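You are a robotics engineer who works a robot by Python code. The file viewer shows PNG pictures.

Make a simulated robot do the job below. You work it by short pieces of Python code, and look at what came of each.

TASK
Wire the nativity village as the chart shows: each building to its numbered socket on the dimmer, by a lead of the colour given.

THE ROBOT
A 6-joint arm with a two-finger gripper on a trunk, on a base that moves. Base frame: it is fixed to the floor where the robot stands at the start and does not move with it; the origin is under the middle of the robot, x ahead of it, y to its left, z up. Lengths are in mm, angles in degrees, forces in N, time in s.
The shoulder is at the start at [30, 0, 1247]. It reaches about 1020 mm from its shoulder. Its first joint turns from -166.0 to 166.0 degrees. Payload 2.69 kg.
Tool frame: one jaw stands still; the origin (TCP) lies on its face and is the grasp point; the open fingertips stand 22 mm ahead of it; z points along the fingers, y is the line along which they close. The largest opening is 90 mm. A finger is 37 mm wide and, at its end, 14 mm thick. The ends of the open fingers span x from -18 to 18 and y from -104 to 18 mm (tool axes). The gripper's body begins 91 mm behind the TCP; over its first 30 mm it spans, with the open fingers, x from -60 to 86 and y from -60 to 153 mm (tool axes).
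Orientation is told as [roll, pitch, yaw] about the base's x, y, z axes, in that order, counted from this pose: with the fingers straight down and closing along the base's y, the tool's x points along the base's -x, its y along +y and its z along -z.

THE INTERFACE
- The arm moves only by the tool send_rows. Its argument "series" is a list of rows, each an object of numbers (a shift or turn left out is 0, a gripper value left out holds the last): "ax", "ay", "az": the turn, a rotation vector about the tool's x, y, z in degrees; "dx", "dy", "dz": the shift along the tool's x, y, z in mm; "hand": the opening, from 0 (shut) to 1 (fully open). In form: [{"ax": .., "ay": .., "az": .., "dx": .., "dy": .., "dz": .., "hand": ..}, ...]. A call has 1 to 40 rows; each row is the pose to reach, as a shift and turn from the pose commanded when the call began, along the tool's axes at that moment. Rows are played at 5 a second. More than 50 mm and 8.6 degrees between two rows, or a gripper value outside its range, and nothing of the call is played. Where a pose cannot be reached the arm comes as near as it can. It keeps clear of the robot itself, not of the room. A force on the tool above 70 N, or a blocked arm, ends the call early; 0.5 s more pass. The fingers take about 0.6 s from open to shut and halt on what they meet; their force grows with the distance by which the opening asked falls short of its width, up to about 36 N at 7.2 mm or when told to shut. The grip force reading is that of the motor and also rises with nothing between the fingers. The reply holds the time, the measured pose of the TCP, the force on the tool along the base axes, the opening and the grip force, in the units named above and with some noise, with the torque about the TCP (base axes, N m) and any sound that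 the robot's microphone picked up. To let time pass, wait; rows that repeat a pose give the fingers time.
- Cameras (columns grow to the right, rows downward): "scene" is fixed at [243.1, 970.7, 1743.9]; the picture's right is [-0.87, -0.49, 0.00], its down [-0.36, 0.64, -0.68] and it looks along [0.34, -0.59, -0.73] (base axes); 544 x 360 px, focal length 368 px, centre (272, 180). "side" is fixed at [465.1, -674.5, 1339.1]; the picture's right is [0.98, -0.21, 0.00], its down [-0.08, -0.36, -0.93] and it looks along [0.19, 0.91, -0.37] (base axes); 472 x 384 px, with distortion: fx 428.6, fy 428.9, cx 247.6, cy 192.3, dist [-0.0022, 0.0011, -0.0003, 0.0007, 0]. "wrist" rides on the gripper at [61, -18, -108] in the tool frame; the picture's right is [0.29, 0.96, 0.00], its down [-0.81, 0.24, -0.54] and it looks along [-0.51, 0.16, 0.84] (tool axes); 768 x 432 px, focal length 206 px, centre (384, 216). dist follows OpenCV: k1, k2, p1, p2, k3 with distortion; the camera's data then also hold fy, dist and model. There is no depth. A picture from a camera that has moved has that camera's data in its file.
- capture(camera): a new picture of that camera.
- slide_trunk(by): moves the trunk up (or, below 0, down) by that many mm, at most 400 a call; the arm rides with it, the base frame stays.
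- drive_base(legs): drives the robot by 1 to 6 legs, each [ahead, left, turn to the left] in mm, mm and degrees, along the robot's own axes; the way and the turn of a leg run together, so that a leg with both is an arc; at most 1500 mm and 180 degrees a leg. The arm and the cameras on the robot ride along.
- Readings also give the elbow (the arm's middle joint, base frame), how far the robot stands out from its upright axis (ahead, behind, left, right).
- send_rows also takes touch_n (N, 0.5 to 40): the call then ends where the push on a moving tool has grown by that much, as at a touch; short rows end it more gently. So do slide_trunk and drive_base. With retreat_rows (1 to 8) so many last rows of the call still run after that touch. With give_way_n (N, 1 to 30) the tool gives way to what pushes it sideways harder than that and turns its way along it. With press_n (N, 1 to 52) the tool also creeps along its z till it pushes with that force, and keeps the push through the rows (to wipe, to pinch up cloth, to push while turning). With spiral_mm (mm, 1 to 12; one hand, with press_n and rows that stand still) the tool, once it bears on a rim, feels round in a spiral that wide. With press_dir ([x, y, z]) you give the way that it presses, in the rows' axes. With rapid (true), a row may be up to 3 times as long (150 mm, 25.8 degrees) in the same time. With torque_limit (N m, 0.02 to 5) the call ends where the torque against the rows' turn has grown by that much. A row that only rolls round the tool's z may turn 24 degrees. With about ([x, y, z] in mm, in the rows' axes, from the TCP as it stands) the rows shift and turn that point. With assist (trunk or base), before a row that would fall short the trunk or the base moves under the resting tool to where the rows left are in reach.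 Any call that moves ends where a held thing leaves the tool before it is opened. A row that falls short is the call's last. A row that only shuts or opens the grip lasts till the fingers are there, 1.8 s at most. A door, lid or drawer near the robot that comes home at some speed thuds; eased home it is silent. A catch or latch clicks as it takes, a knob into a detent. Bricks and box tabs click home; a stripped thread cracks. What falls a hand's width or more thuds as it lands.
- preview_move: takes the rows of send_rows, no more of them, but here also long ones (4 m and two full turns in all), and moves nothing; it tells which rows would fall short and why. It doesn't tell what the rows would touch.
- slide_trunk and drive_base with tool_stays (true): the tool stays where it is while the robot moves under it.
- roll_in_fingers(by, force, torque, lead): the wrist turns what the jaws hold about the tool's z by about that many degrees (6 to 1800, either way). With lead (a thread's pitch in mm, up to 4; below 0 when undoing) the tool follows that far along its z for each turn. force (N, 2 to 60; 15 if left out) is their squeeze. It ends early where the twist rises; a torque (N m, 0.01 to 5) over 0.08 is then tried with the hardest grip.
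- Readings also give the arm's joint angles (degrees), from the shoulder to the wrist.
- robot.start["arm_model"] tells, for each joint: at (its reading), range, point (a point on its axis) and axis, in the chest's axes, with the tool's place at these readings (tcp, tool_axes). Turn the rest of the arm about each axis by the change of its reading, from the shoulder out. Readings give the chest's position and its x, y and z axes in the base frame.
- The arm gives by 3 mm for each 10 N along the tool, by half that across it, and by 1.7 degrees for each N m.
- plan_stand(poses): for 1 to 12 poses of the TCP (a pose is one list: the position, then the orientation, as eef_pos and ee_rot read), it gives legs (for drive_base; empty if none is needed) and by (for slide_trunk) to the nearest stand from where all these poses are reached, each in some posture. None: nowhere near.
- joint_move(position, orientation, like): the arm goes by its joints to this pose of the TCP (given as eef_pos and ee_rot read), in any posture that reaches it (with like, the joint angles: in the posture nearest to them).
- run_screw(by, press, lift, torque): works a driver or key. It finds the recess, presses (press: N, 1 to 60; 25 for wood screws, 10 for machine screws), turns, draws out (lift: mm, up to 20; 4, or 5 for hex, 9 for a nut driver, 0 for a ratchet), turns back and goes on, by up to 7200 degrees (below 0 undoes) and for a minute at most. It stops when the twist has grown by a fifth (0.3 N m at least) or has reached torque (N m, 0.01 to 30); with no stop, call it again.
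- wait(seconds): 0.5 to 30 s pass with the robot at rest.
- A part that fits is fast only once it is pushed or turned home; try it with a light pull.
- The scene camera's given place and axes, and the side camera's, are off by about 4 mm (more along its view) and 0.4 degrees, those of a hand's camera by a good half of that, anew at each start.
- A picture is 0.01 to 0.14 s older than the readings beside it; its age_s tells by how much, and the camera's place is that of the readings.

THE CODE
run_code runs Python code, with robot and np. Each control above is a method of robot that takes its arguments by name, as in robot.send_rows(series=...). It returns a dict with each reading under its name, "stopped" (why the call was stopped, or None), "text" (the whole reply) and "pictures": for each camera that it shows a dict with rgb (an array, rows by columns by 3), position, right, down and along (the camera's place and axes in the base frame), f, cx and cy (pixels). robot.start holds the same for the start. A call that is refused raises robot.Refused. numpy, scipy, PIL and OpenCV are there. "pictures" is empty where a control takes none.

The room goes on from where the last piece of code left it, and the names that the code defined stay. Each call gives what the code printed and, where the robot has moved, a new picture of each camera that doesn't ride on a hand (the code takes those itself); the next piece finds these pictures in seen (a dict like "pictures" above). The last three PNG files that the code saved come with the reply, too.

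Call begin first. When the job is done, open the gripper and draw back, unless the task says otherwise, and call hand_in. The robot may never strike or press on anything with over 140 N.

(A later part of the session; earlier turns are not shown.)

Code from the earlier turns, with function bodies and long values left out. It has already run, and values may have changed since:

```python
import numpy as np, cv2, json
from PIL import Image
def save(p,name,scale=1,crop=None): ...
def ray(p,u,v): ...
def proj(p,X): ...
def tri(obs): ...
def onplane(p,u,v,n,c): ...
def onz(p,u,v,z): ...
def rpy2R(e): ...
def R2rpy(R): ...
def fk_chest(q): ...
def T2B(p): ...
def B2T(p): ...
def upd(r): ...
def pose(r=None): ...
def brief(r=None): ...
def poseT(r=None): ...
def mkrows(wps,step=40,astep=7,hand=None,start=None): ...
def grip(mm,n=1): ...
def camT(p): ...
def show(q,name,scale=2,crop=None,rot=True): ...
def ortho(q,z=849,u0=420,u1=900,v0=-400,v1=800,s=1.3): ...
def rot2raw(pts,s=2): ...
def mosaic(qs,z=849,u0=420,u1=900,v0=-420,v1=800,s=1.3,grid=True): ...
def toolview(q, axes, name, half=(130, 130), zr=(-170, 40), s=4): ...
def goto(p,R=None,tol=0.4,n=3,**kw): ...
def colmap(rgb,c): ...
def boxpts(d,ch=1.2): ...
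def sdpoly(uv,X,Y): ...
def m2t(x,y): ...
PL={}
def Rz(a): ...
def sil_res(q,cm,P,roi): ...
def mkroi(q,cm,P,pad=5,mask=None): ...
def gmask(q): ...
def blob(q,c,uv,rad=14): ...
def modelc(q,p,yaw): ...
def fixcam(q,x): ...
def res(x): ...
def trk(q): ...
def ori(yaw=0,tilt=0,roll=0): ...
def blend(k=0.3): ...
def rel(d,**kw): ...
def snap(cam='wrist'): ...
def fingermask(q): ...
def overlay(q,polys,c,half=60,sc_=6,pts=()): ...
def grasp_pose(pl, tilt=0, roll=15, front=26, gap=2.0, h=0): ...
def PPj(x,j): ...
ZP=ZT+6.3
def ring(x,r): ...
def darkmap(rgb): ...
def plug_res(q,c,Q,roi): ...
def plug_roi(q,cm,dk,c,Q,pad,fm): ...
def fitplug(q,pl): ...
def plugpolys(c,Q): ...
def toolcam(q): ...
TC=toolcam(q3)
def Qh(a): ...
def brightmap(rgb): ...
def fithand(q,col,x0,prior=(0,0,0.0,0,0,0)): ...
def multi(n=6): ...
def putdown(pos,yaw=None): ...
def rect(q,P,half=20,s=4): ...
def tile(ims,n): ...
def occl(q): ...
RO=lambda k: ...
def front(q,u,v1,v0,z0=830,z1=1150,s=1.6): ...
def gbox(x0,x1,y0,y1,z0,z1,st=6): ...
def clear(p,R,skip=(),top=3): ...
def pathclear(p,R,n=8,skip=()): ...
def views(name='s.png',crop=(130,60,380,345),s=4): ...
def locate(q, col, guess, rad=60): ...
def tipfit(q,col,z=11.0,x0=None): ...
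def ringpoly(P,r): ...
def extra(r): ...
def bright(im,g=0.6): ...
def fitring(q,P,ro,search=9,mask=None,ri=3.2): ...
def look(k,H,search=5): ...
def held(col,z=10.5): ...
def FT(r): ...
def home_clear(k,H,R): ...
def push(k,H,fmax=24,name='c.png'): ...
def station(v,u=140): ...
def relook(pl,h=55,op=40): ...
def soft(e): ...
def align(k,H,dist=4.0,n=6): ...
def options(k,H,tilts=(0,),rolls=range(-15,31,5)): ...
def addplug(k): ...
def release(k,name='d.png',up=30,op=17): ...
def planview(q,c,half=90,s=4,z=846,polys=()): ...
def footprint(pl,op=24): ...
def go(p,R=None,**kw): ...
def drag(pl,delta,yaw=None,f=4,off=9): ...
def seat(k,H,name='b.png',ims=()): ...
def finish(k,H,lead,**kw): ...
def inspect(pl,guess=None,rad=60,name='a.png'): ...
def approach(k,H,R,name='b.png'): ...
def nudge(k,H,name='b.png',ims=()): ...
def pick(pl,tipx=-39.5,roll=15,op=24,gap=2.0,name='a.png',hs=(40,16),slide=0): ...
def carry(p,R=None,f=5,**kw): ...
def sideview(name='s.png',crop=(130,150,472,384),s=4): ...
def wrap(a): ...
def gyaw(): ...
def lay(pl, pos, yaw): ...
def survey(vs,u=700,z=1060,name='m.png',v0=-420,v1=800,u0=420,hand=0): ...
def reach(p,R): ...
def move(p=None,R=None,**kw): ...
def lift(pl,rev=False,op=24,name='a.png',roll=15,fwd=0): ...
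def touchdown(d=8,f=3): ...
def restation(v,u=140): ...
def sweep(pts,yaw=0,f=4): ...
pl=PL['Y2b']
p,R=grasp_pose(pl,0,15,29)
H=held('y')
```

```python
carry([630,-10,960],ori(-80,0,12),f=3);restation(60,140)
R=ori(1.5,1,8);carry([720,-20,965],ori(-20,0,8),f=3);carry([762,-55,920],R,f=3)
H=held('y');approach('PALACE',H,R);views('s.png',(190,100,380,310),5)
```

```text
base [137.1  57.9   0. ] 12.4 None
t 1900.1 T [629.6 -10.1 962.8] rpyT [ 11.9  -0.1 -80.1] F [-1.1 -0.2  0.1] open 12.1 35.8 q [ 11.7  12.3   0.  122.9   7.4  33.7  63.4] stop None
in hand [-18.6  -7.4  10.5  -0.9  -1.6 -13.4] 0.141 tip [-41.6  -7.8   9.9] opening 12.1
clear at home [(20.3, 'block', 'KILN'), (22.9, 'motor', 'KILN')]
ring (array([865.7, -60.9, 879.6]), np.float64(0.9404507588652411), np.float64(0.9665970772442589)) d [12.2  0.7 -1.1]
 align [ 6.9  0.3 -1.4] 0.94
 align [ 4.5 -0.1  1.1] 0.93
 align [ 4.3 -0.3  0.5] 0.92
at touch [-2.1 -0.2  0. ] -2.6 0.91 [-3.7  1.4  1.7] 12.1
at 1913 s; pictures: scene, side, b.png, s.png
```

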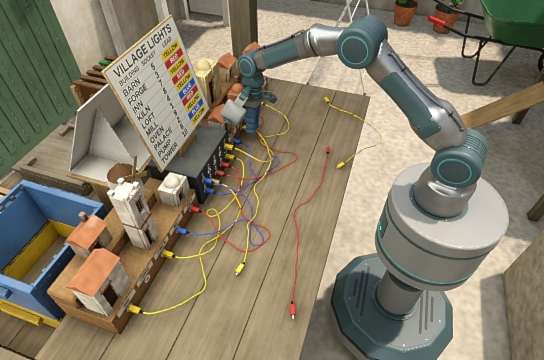

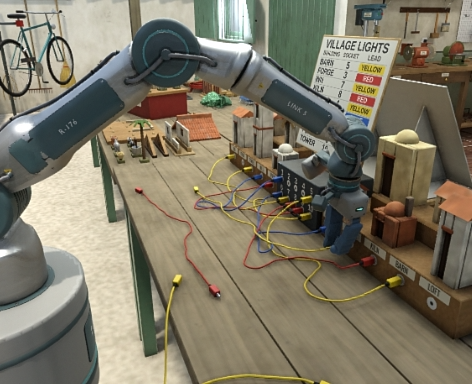

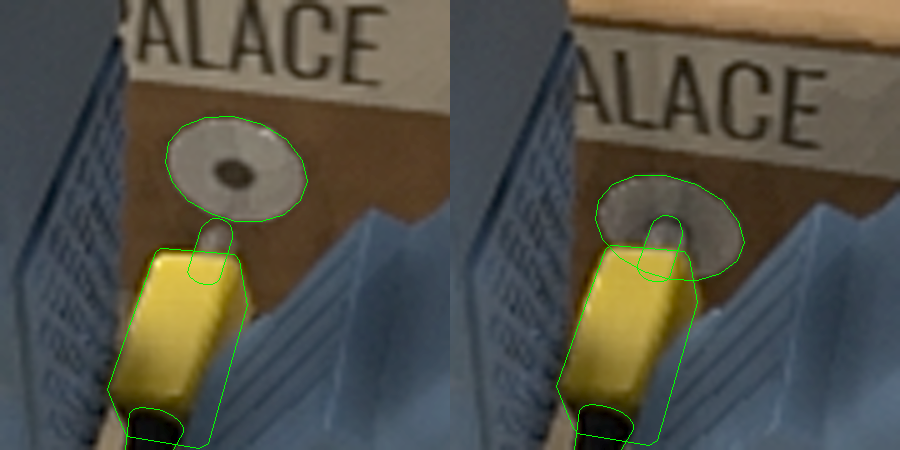

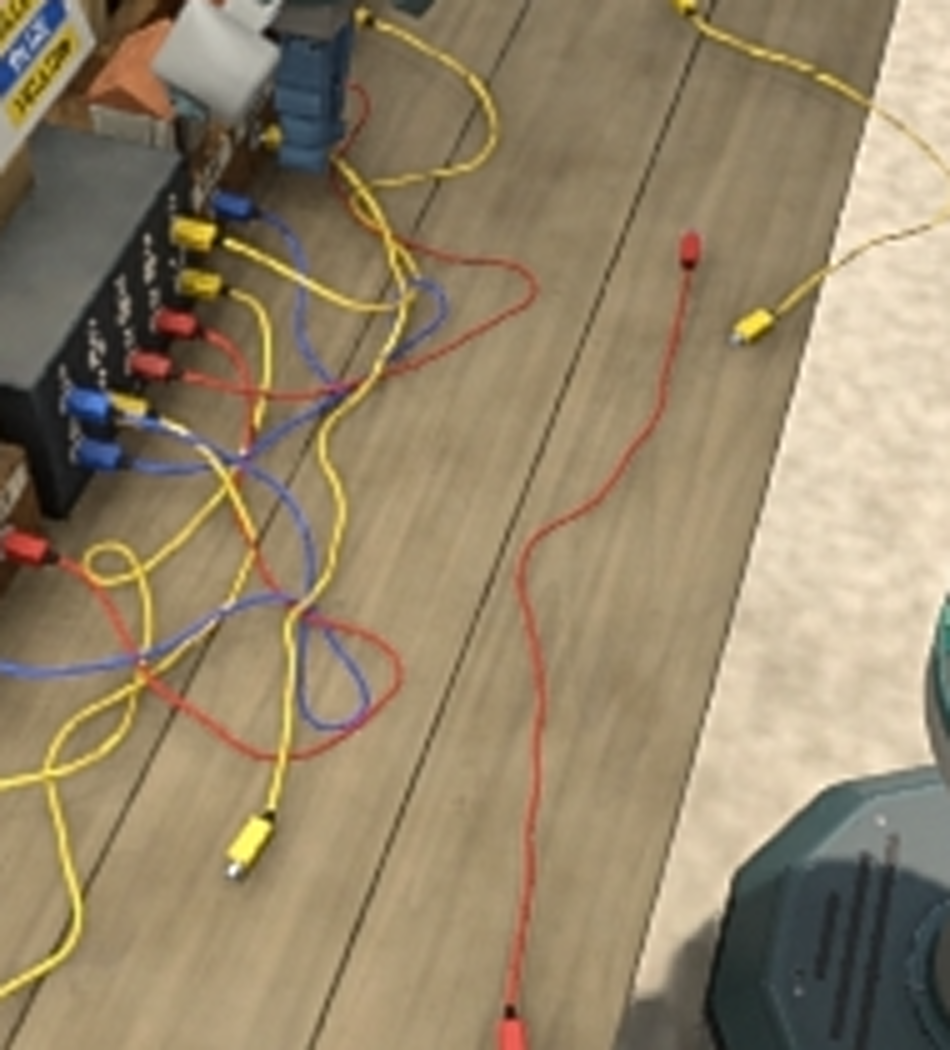

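```python
if finish('PALACE',H,'Y2b'):
    rel([-50,0,50]);move([680,0,1040],ori(0,0,0),hand=0.3)
    station(300,130)
    pl=PL['Y2a'];inspect(pl,[665,458],30,name='b.png')
```

```text
push 2.5:4/1/2 3.9:5/2/1 4.6:6/1/2 5.3:8/1/3 6.6:10/1/4 7.2:8/-0/2 8.7:7/1/-0 8.5:9/1/1 ['heard: snap'] 8.4:11/1/3 8.6:16/1/2 op 12.1 snapped True
pull [ 7.1 -1.2 -1.9] depth 8.5 []
PALACE done
base [134.3 305.4   0. ] 11.7 None
t 1931.4 T [ 674.6  242.4 1039.8] rpyT [-0.1 -0.2  0. ] F [-0.3 -0.3 -0.2] open 26.5 0.0 q [  7.4  17.9   0.  100.4   0.   61.4  -6.8] stop None
seen [(array([661.3, 457. , 848.6]), 82, np.float64(0.21))]
clear [(108.8, 'mov', 'plugMILL'), (117.0, 'motor', 'plugMILL')]
at 1934 s; pictures: scene, side, c.png, d.png, b.png
```

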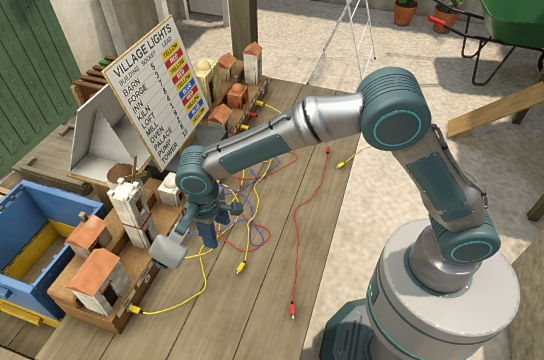

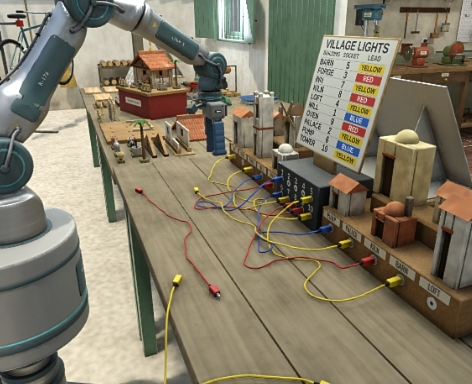

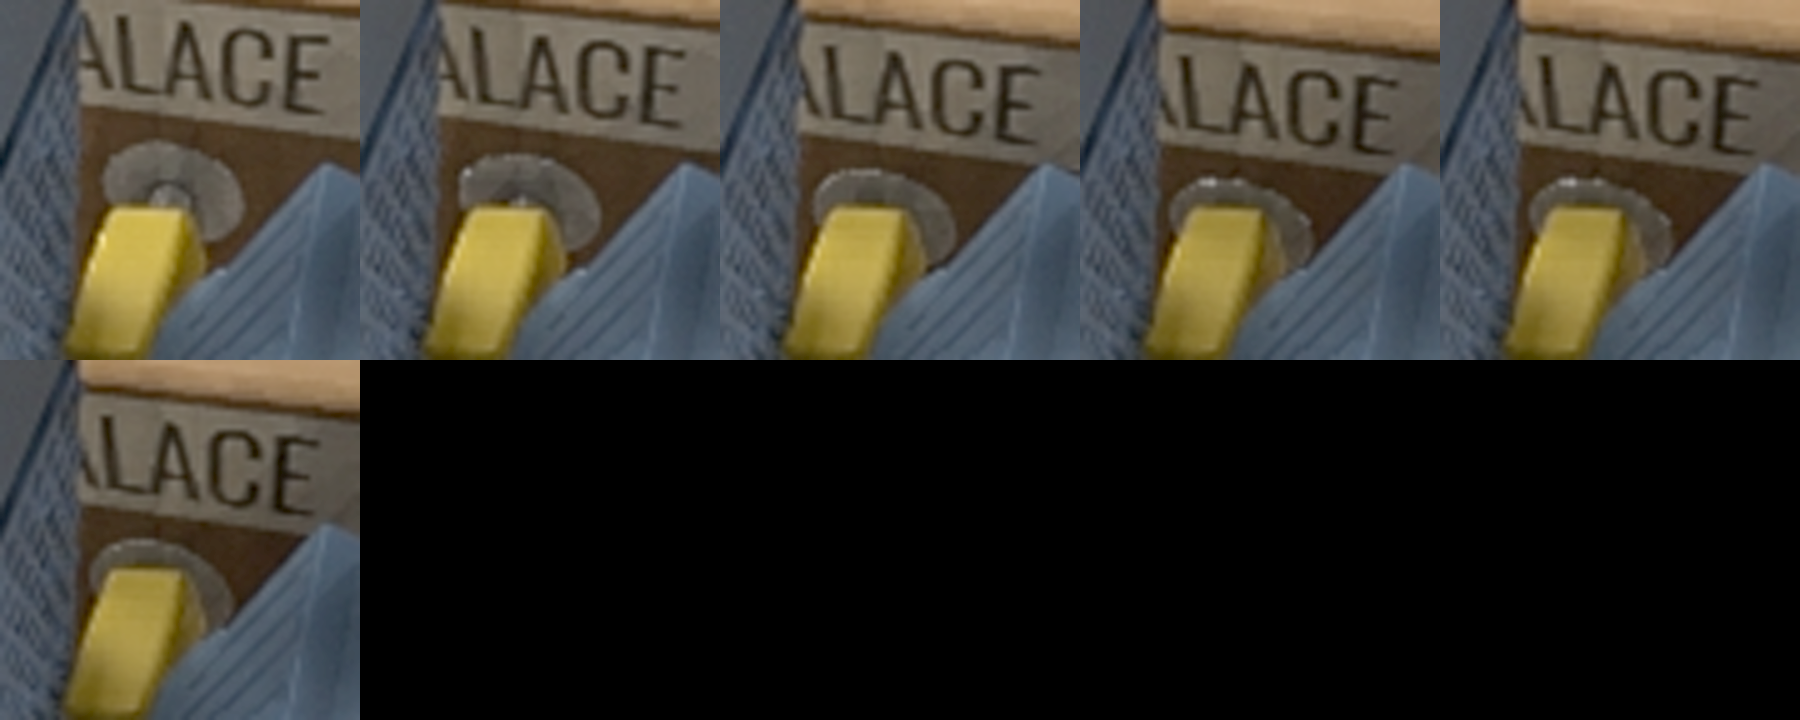

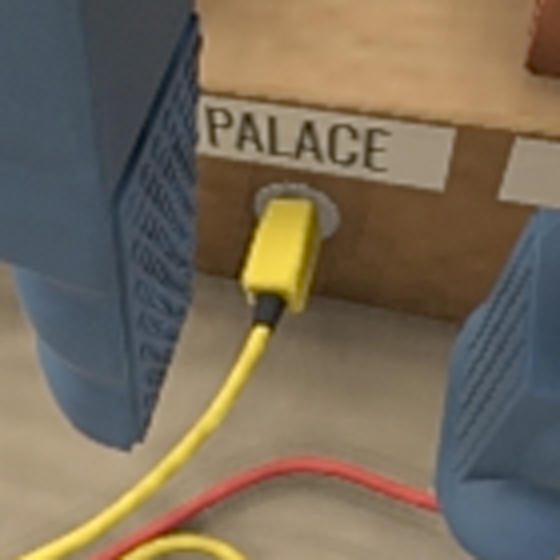

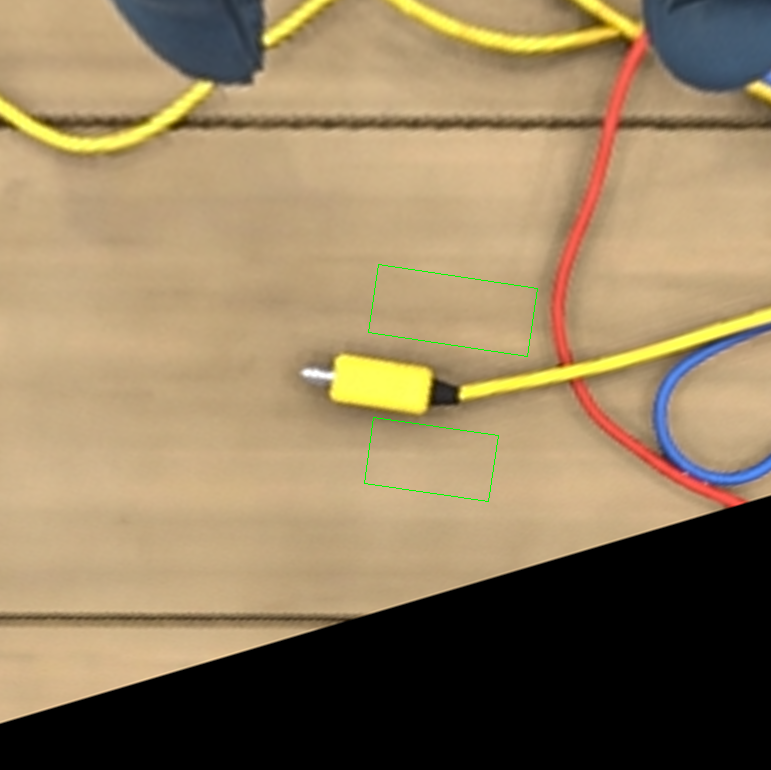

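```python
p,R=grasp_pose(pl,0,15,29);go(p+[0,0,90],R,hand=24/90)
pick(pl,tipx=-39.5)
H=held('y');options('2',H,(0,),range(-10,26,5))
carry([680,410,970],ori(60,0,12),f=3);R=ori(1.5,0,8);carry([730,260,1040],R,f=3);carry([755,222,965],R,f=3)
H=held('y');views('s.png',(190,100,380,310),5);approach('2',H,R)
```

```text
fit [661.6 454.8 848.6] 80.5 0.187 d [ 0.2 -2.2  0. ]
fit [661.7 456.1 848.6] 80.0 0.18 d [0.1 1.3 0. ]
touchdown 860.7 0.7
 more 861.6 0.6
 more 861.6 3.4
z 864.6 861.6 trim 0.5 opening 12.0 12.0 35.7
in hand [-13.9  -7.8  10.5  -2.7   0.1 -15.5] 0.168 tip [-36.9  -8.9  10.5] opening 12.0
2 tilt 0 -10:3 fix/plug1 | -5:4 fix/plug1 | 0:4 fix/plug1 | 5:4 fix/plug1 | 10:4 fix/plug1 | 15:5 fix/plug1 | 20:5 fix/plug1 | 25:6 fix/plug1
in hand [-15.3  -7.5  10.5  -3.4  -4.5 -15.4] 0.215 tip [-38.2  -8.8   8.7] opening 11.5
clear at home [(45.3, 'big', 'backL'), (53.3, 'motor', 'dimmer')]
ring (array([856.3, 220. , 926.8]), np.float64(0.9446683909986681), np.float64(1.0)) d [13.9 -0.9  0.1]
 align [6.1 0.2 0.2] 0.94
at touch [-1.9  0.3 -0.5] -2.8 0.94 [-0.3 -0.1 -0.1] 11.5
at touch [-1.4  0.2  2.2] 0.4 0.91 [-0.8 -0.   1. ] 11.5
at 1974 s; pictures: scene, side, a.png, s.png, b.png
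```

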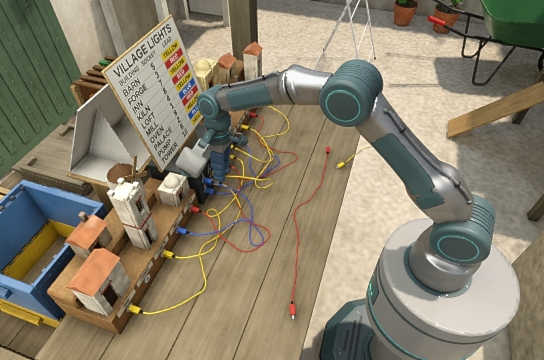

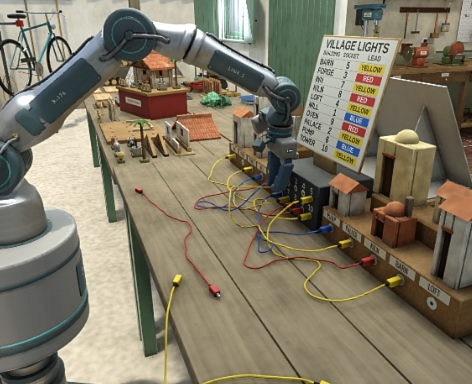

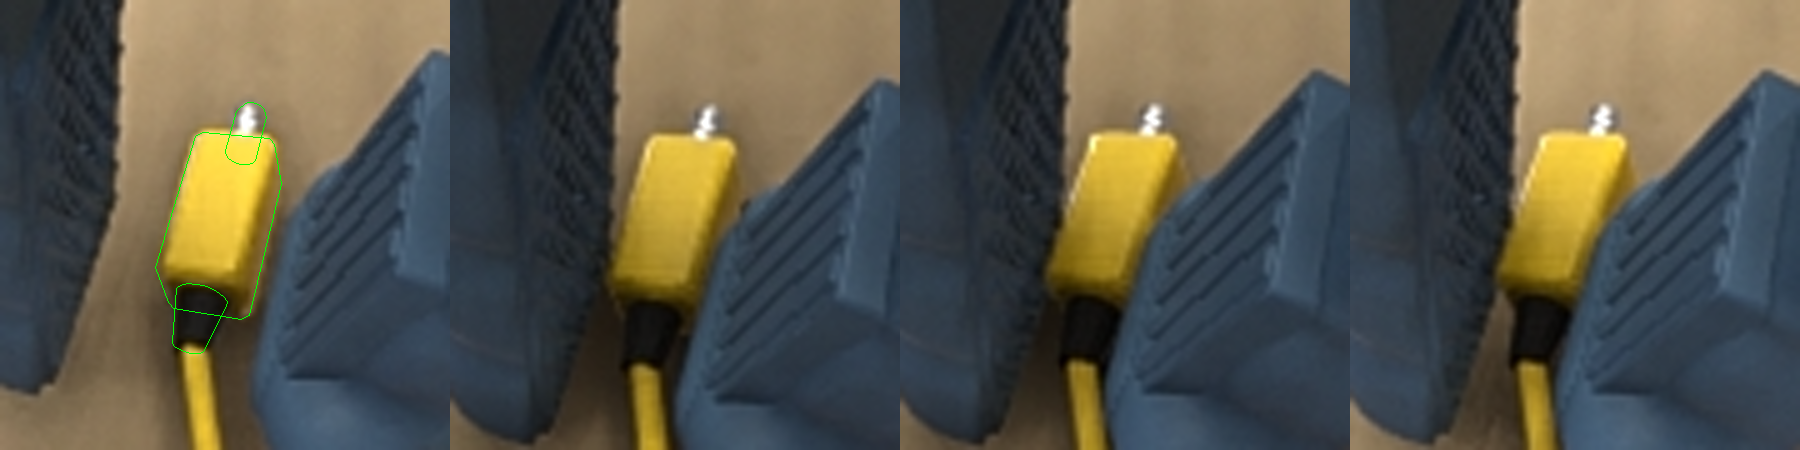

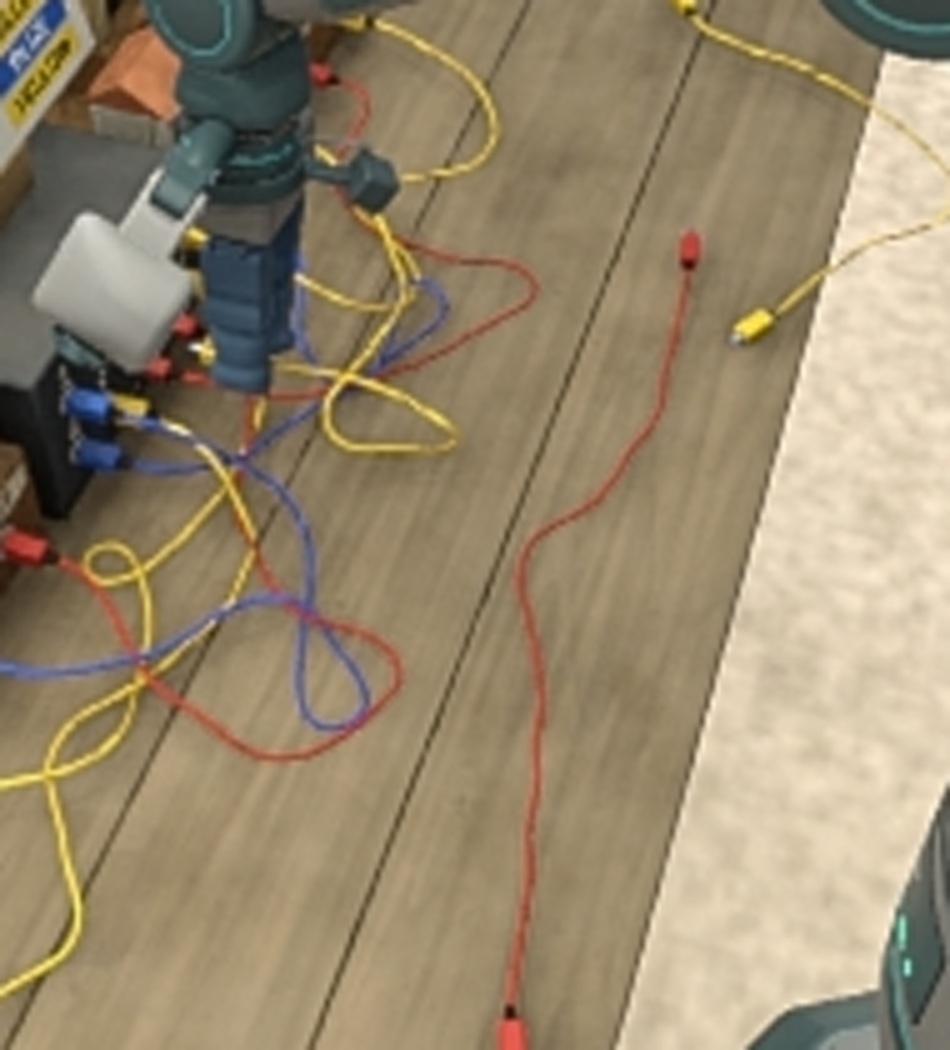

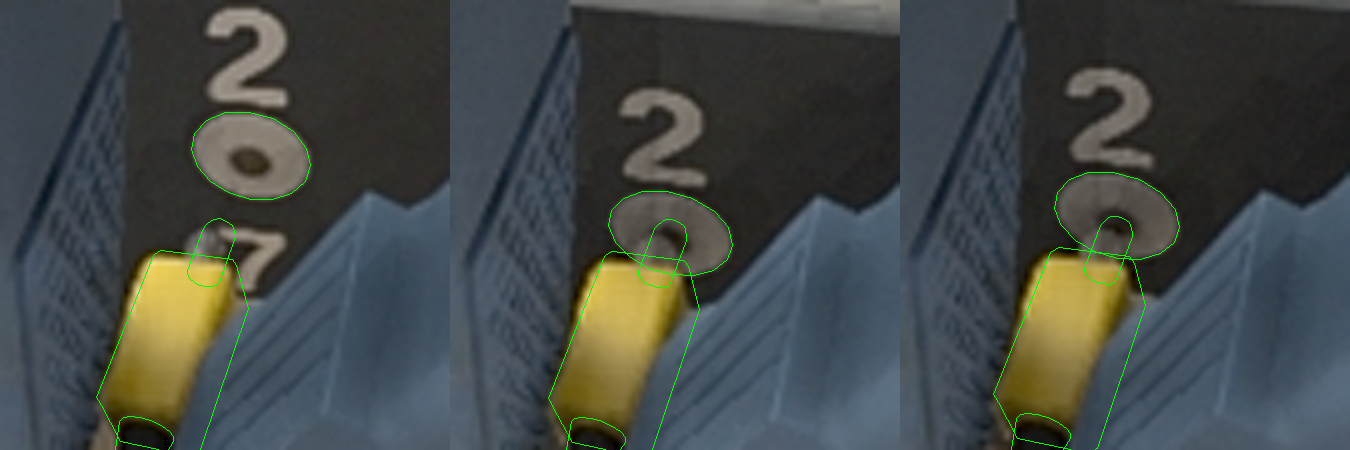

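```python
rel([-10,0,0],k=0,margin=0);rel([-35,0,10],margin=0)
H=held('y');q=snap()
def hview(H,q,half=36,s=10):
    x=H['x'];return overlay(q,plugpolys(q['tcp']+q['R']@x[:3],q['R']@Qh(x[3:])) if 'R' in q else [],proj(TC,H['tip']),half,s)
print(q.keys())
Image.fromarray(np.hstack([hview(H,q),overlay(q,[],proj(TC,H['tip']),36,10)])).save('b.png')
```

```text
in hand [-14.9  -7.6  10.5  -2.9  -4.7 -15.6] 0.22 tip [-37.8  -8.8   8.6] opening 11.5
dict_keys(['position', 'right', 'down', 'along', 'f', 'cx', 'cy', 'age_s', 'rgb', 'tcp', 'R', 'open', 'cmd', 'id', 'raw'])
at 1976 s; pictures: scene, side, b.png
```

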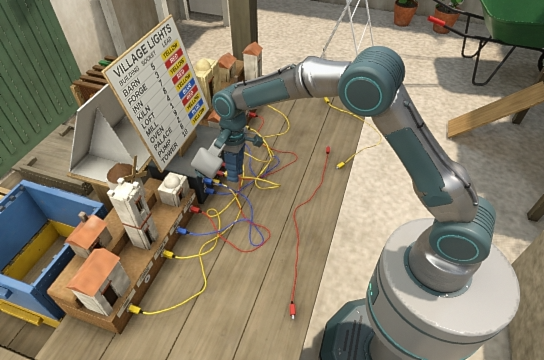

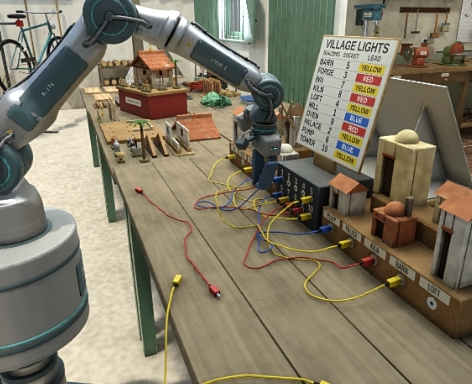

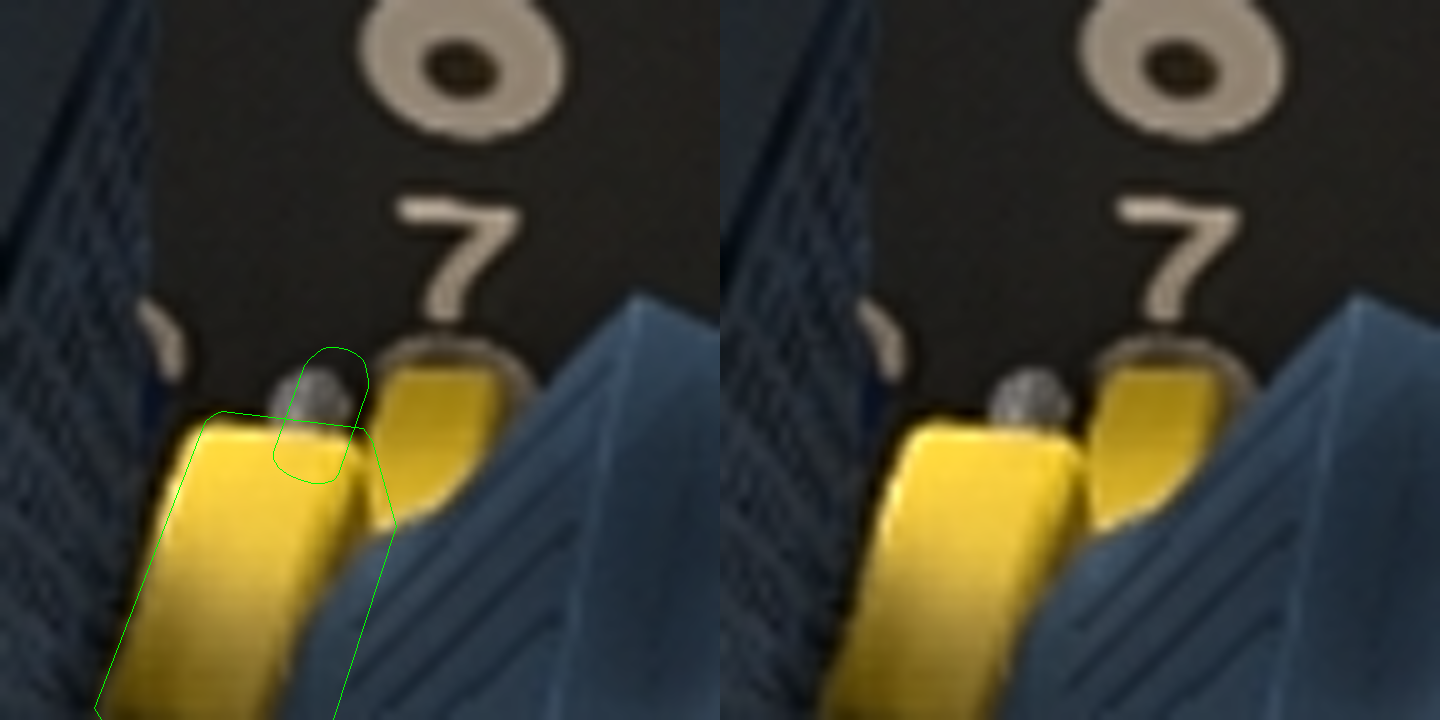

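```python
rel([15,0,22],margin=0)
H=held('y');q=snap()
Image.fromarray(np.hstack([hview(H,q),overlay(q,[],proj(TC,H['tip']),36,10)])).save('b.png')
```

```text
in hand [-14.5  -7.1  10.5  -1.7  -2.5 -14.3] 0.195 tip [-37.5  -7.8   9.5] opening 11.5
at 1978 s; pictures: scene, side, b.png
```

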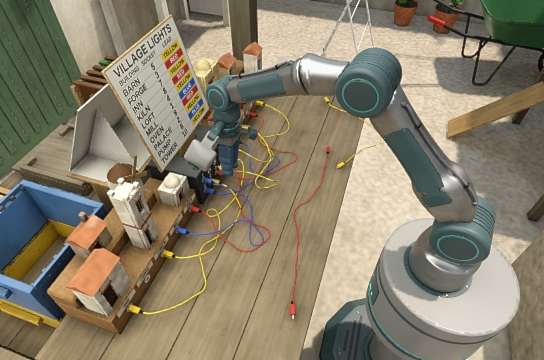

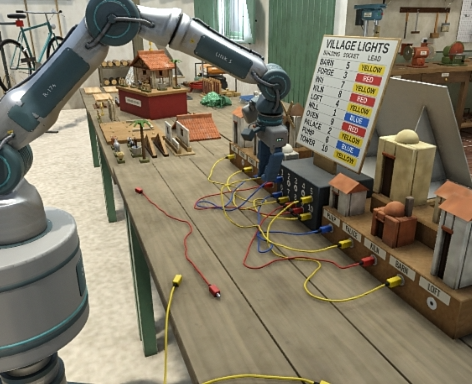

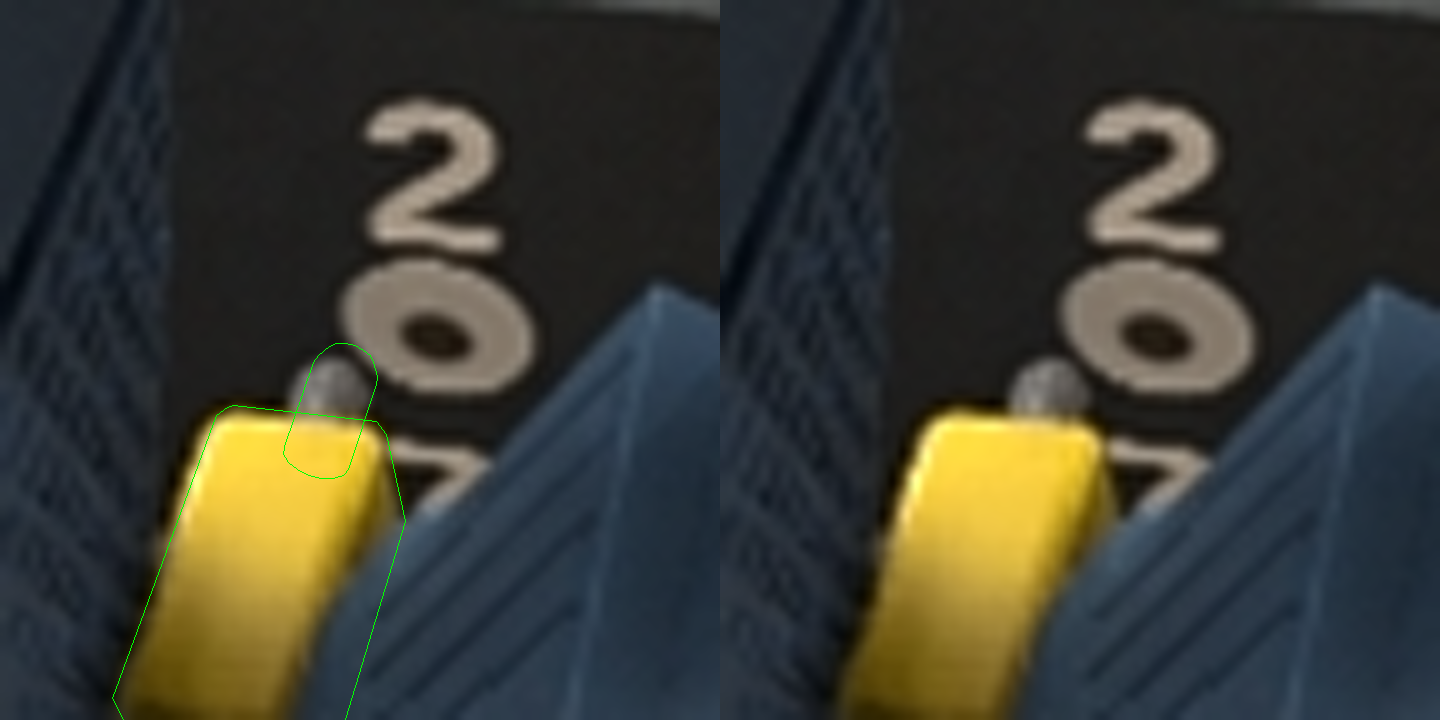

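```python
H['x'][3]=-0.8;H['x'][4]=0.0;H['tip']=H['x'][:3]+Qh(H['x'][3:])@[23,0,0];print(H['tip'])
approach('2',H,R)
```

```text
[-37.5  -7.4  10.5]
clear at home [(44.5, 'big', 'backL'), (54.5, 'big', 'chart')]
ring (array([856.3, 219.4, 926.2]), np.float64(0.9424650973081791), np.float64(1.0)) d [13.3 -1.  -1.2]
 align [ 5.7 -0.2 -0.7] 0.94
at touch [-0.7  0.1  0.3] -0.6 0.91 [ 0.2 -1.7  1.3] 11.5
at 1983 s; pictures: scene, side, b.png
```

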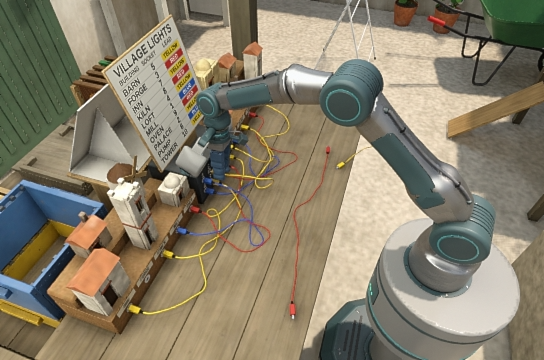

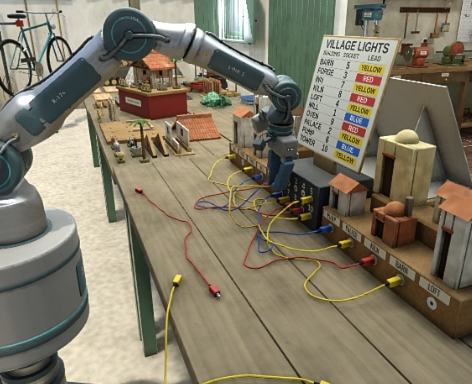

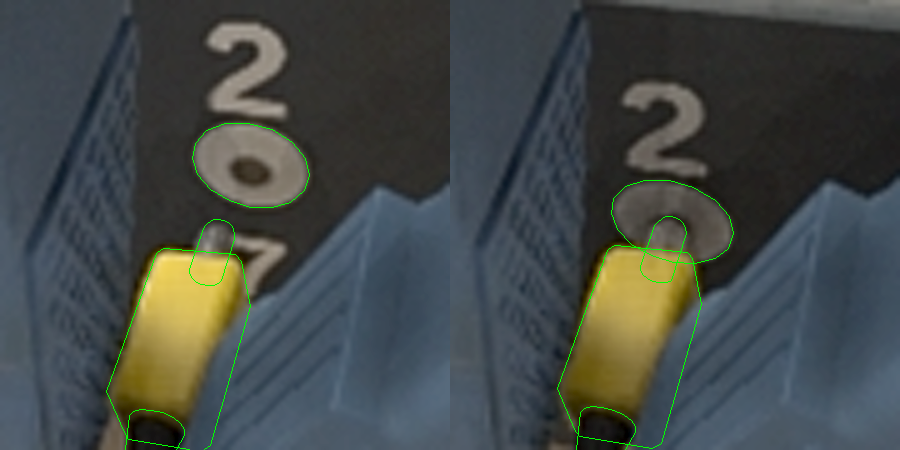

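```python
finish('2',H,'Y2a')
```

```text
push 0.7:2/-2/1 1.9:3/-2/2 2.1:3/-2/1 2.4:5/-2/-0 3.5:5/-1/2 4.5:8/-1/2 6.6:7/-1/2 7.6:8/-1/0 10.6:8/-1/0 ['heard: snap'] 10.7:11/-2/0 10.7:14/-2/1 10.7:19/-1/4 op 11.5 snapped True
pull [ 7.2 -1.9 -2.3] depth 10.6 []
2 done
at 1997 s; pictures: scene, side, c.png, d.png
```

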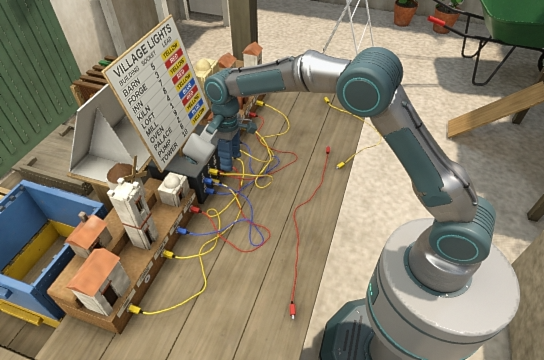

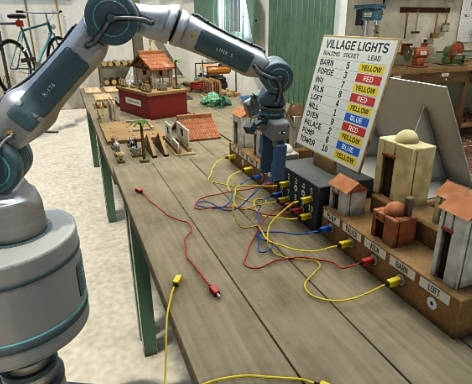

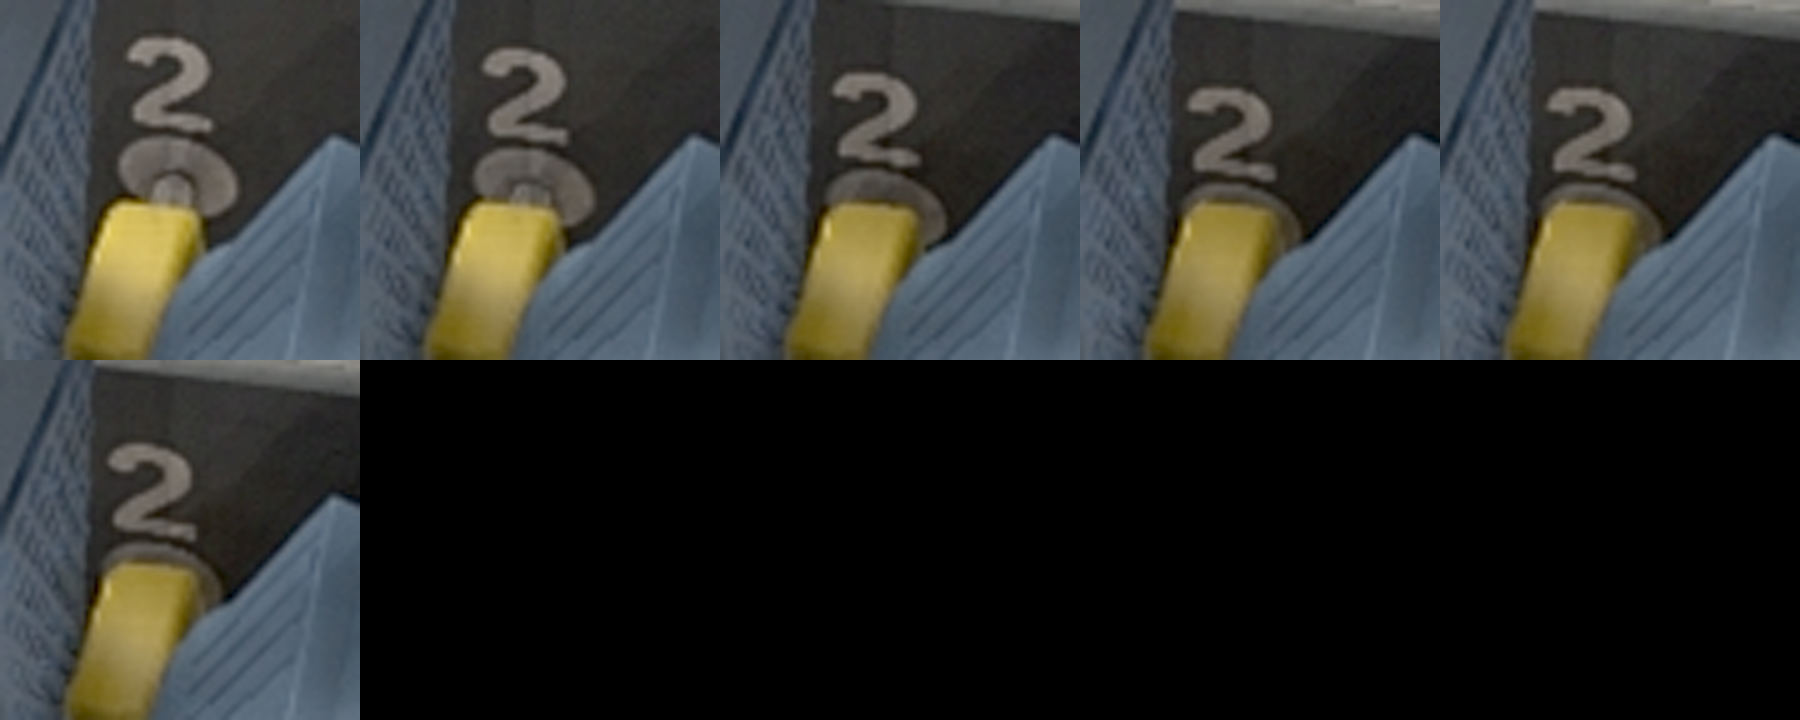

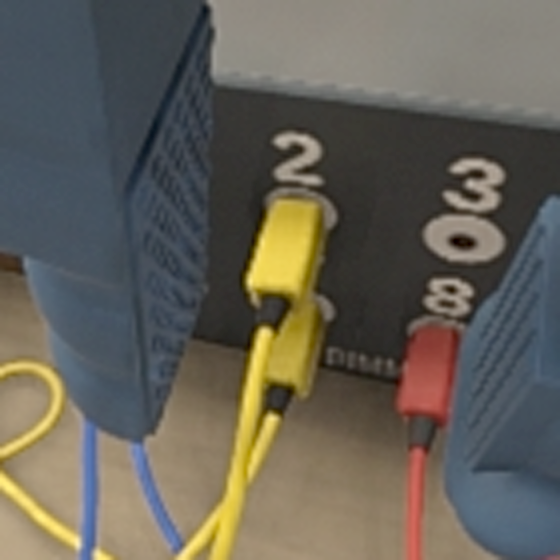

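```python
rel([-50,0,30])
pl=PL['R3a'];inspect(pl,[540,-74],25,name='b.png')
p,R=grasp_pose(pl,0,15,29);go(p+[0,0,90],R,hand=24/90)
pick(pl,tipx=-39.5)
H=held('r');options('3',H,(0,),range(-10,26,5))
```

```text
seen [(array([541.1, -74.6, 848.6]), -82, np.float64(0.15))]
clear [(192.0, 'big', 'plugPALACE'), (200.7, 'big', 'plugPUMP')]
fit [541.5 -71.9 848.6] -82.1 0.162 d [0.4 2.7 0. ]
fit [541.7 -72.7 848.6] -82.3 0.206 d [ 0.2 -0.7  0. ]
touchdown 861.2 1.6
 more 861.2 1.4
 more 861.2 3.9
z 863.9 861.2 trim 0.4 opening 11.4 11.4 36.1
in hand [-15.1  -7.7  10.5  -1.1  -0.8 -12.8] 0.183 tip [-38.1  -8.1  10.2] opening 11.4
3 tilt 0 -10:4 fix/plug2 | -5:5 fix/plug2 | 0:5 fix/plug2 | 5:5 fix/plug2 | 10:5 fix/plug2 | 15:5 fix/plug2 | 20:6 fix/plug2 | 25:6 fix/plug2
at 2016 s; pictures: scene, side, b.png, a.png
```

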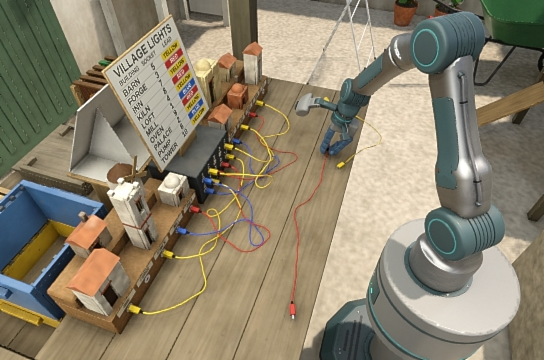

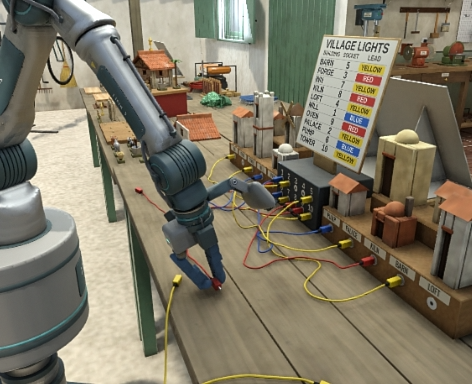

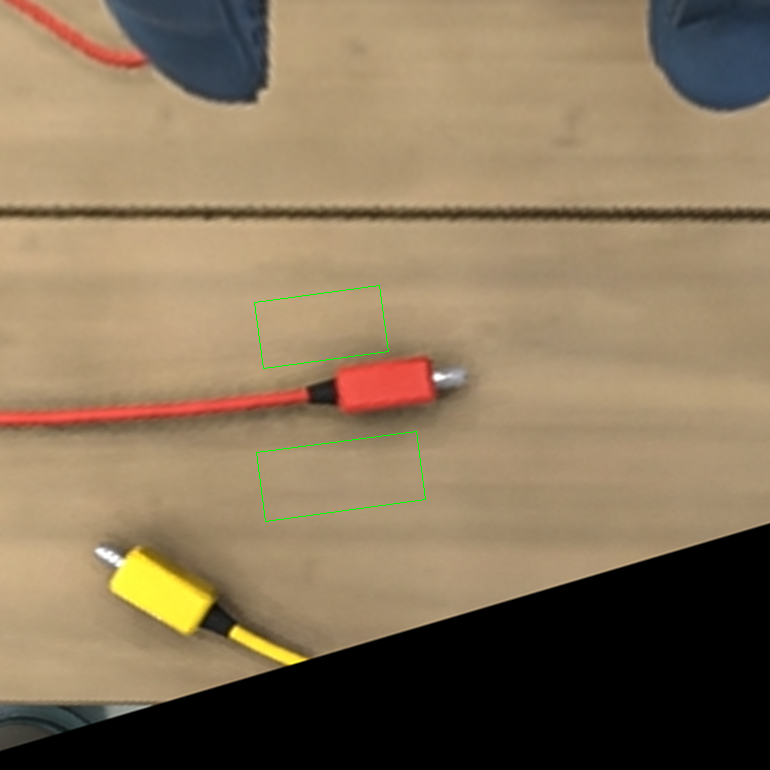

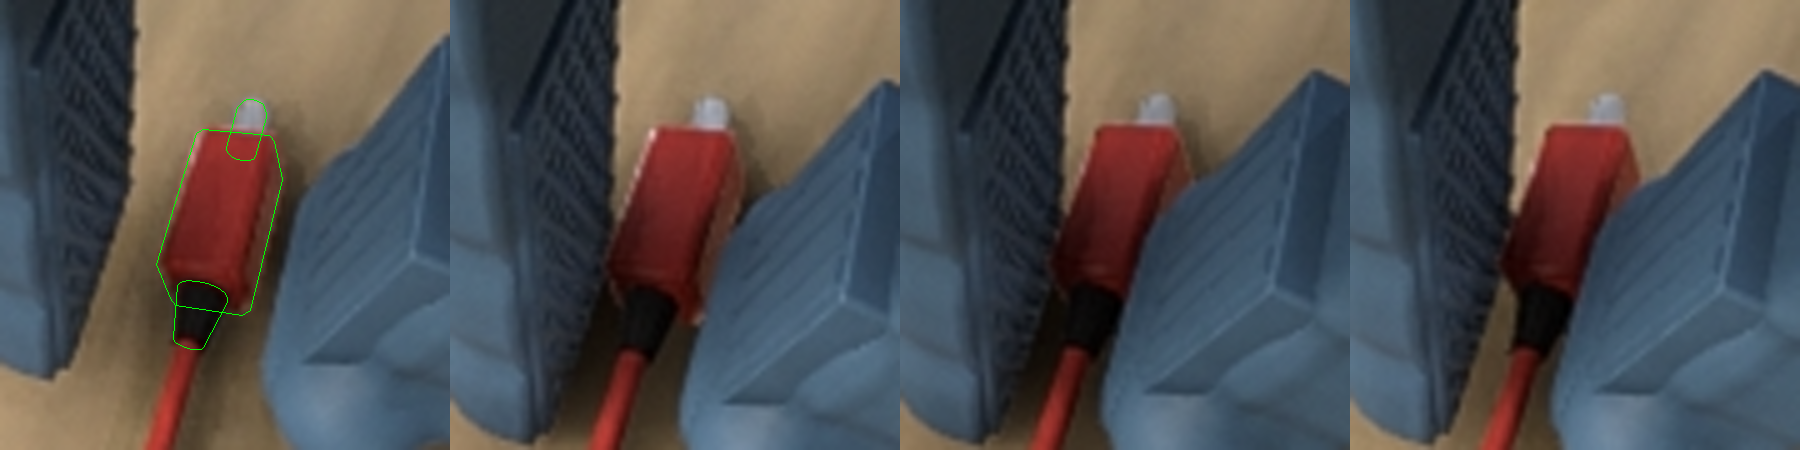

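```python
carry([590,-10,980],ori(-65,0,12),f=3);R=ori(1,0,8);carry([700,110,1030],ori(-20,0,8),f=3);carry([770,184,975],R,f=3);carry([785,186,968],R,f=3)
H=held('r');approach('3',H,R);views('s.png',(170,120,360,340),5)
```

```text
in hand [-17.   -7.2  10.5  -1.4  -3.3 -12.3] 0.188 tip [-40.   -7.8   9.2] opening 11.4
clear at home [(46.7, 'big', 'backL'), (53.8, 'motor', 'dimmer')]
ring (array([856.3, 179.8, 926.9]), np.float64(0.9425560880114259), np.float64(1.0)) d [14.  -0.9  0.4]
 align [ 5.6 -0.2 -0.2] 0.94
at touch [-2.7 -0.4  1.4] -2.0 0.9 [-2.1  0.4  0.5] 11.4
at 2040 s; pictures: scene, side, b.png, s.png
```

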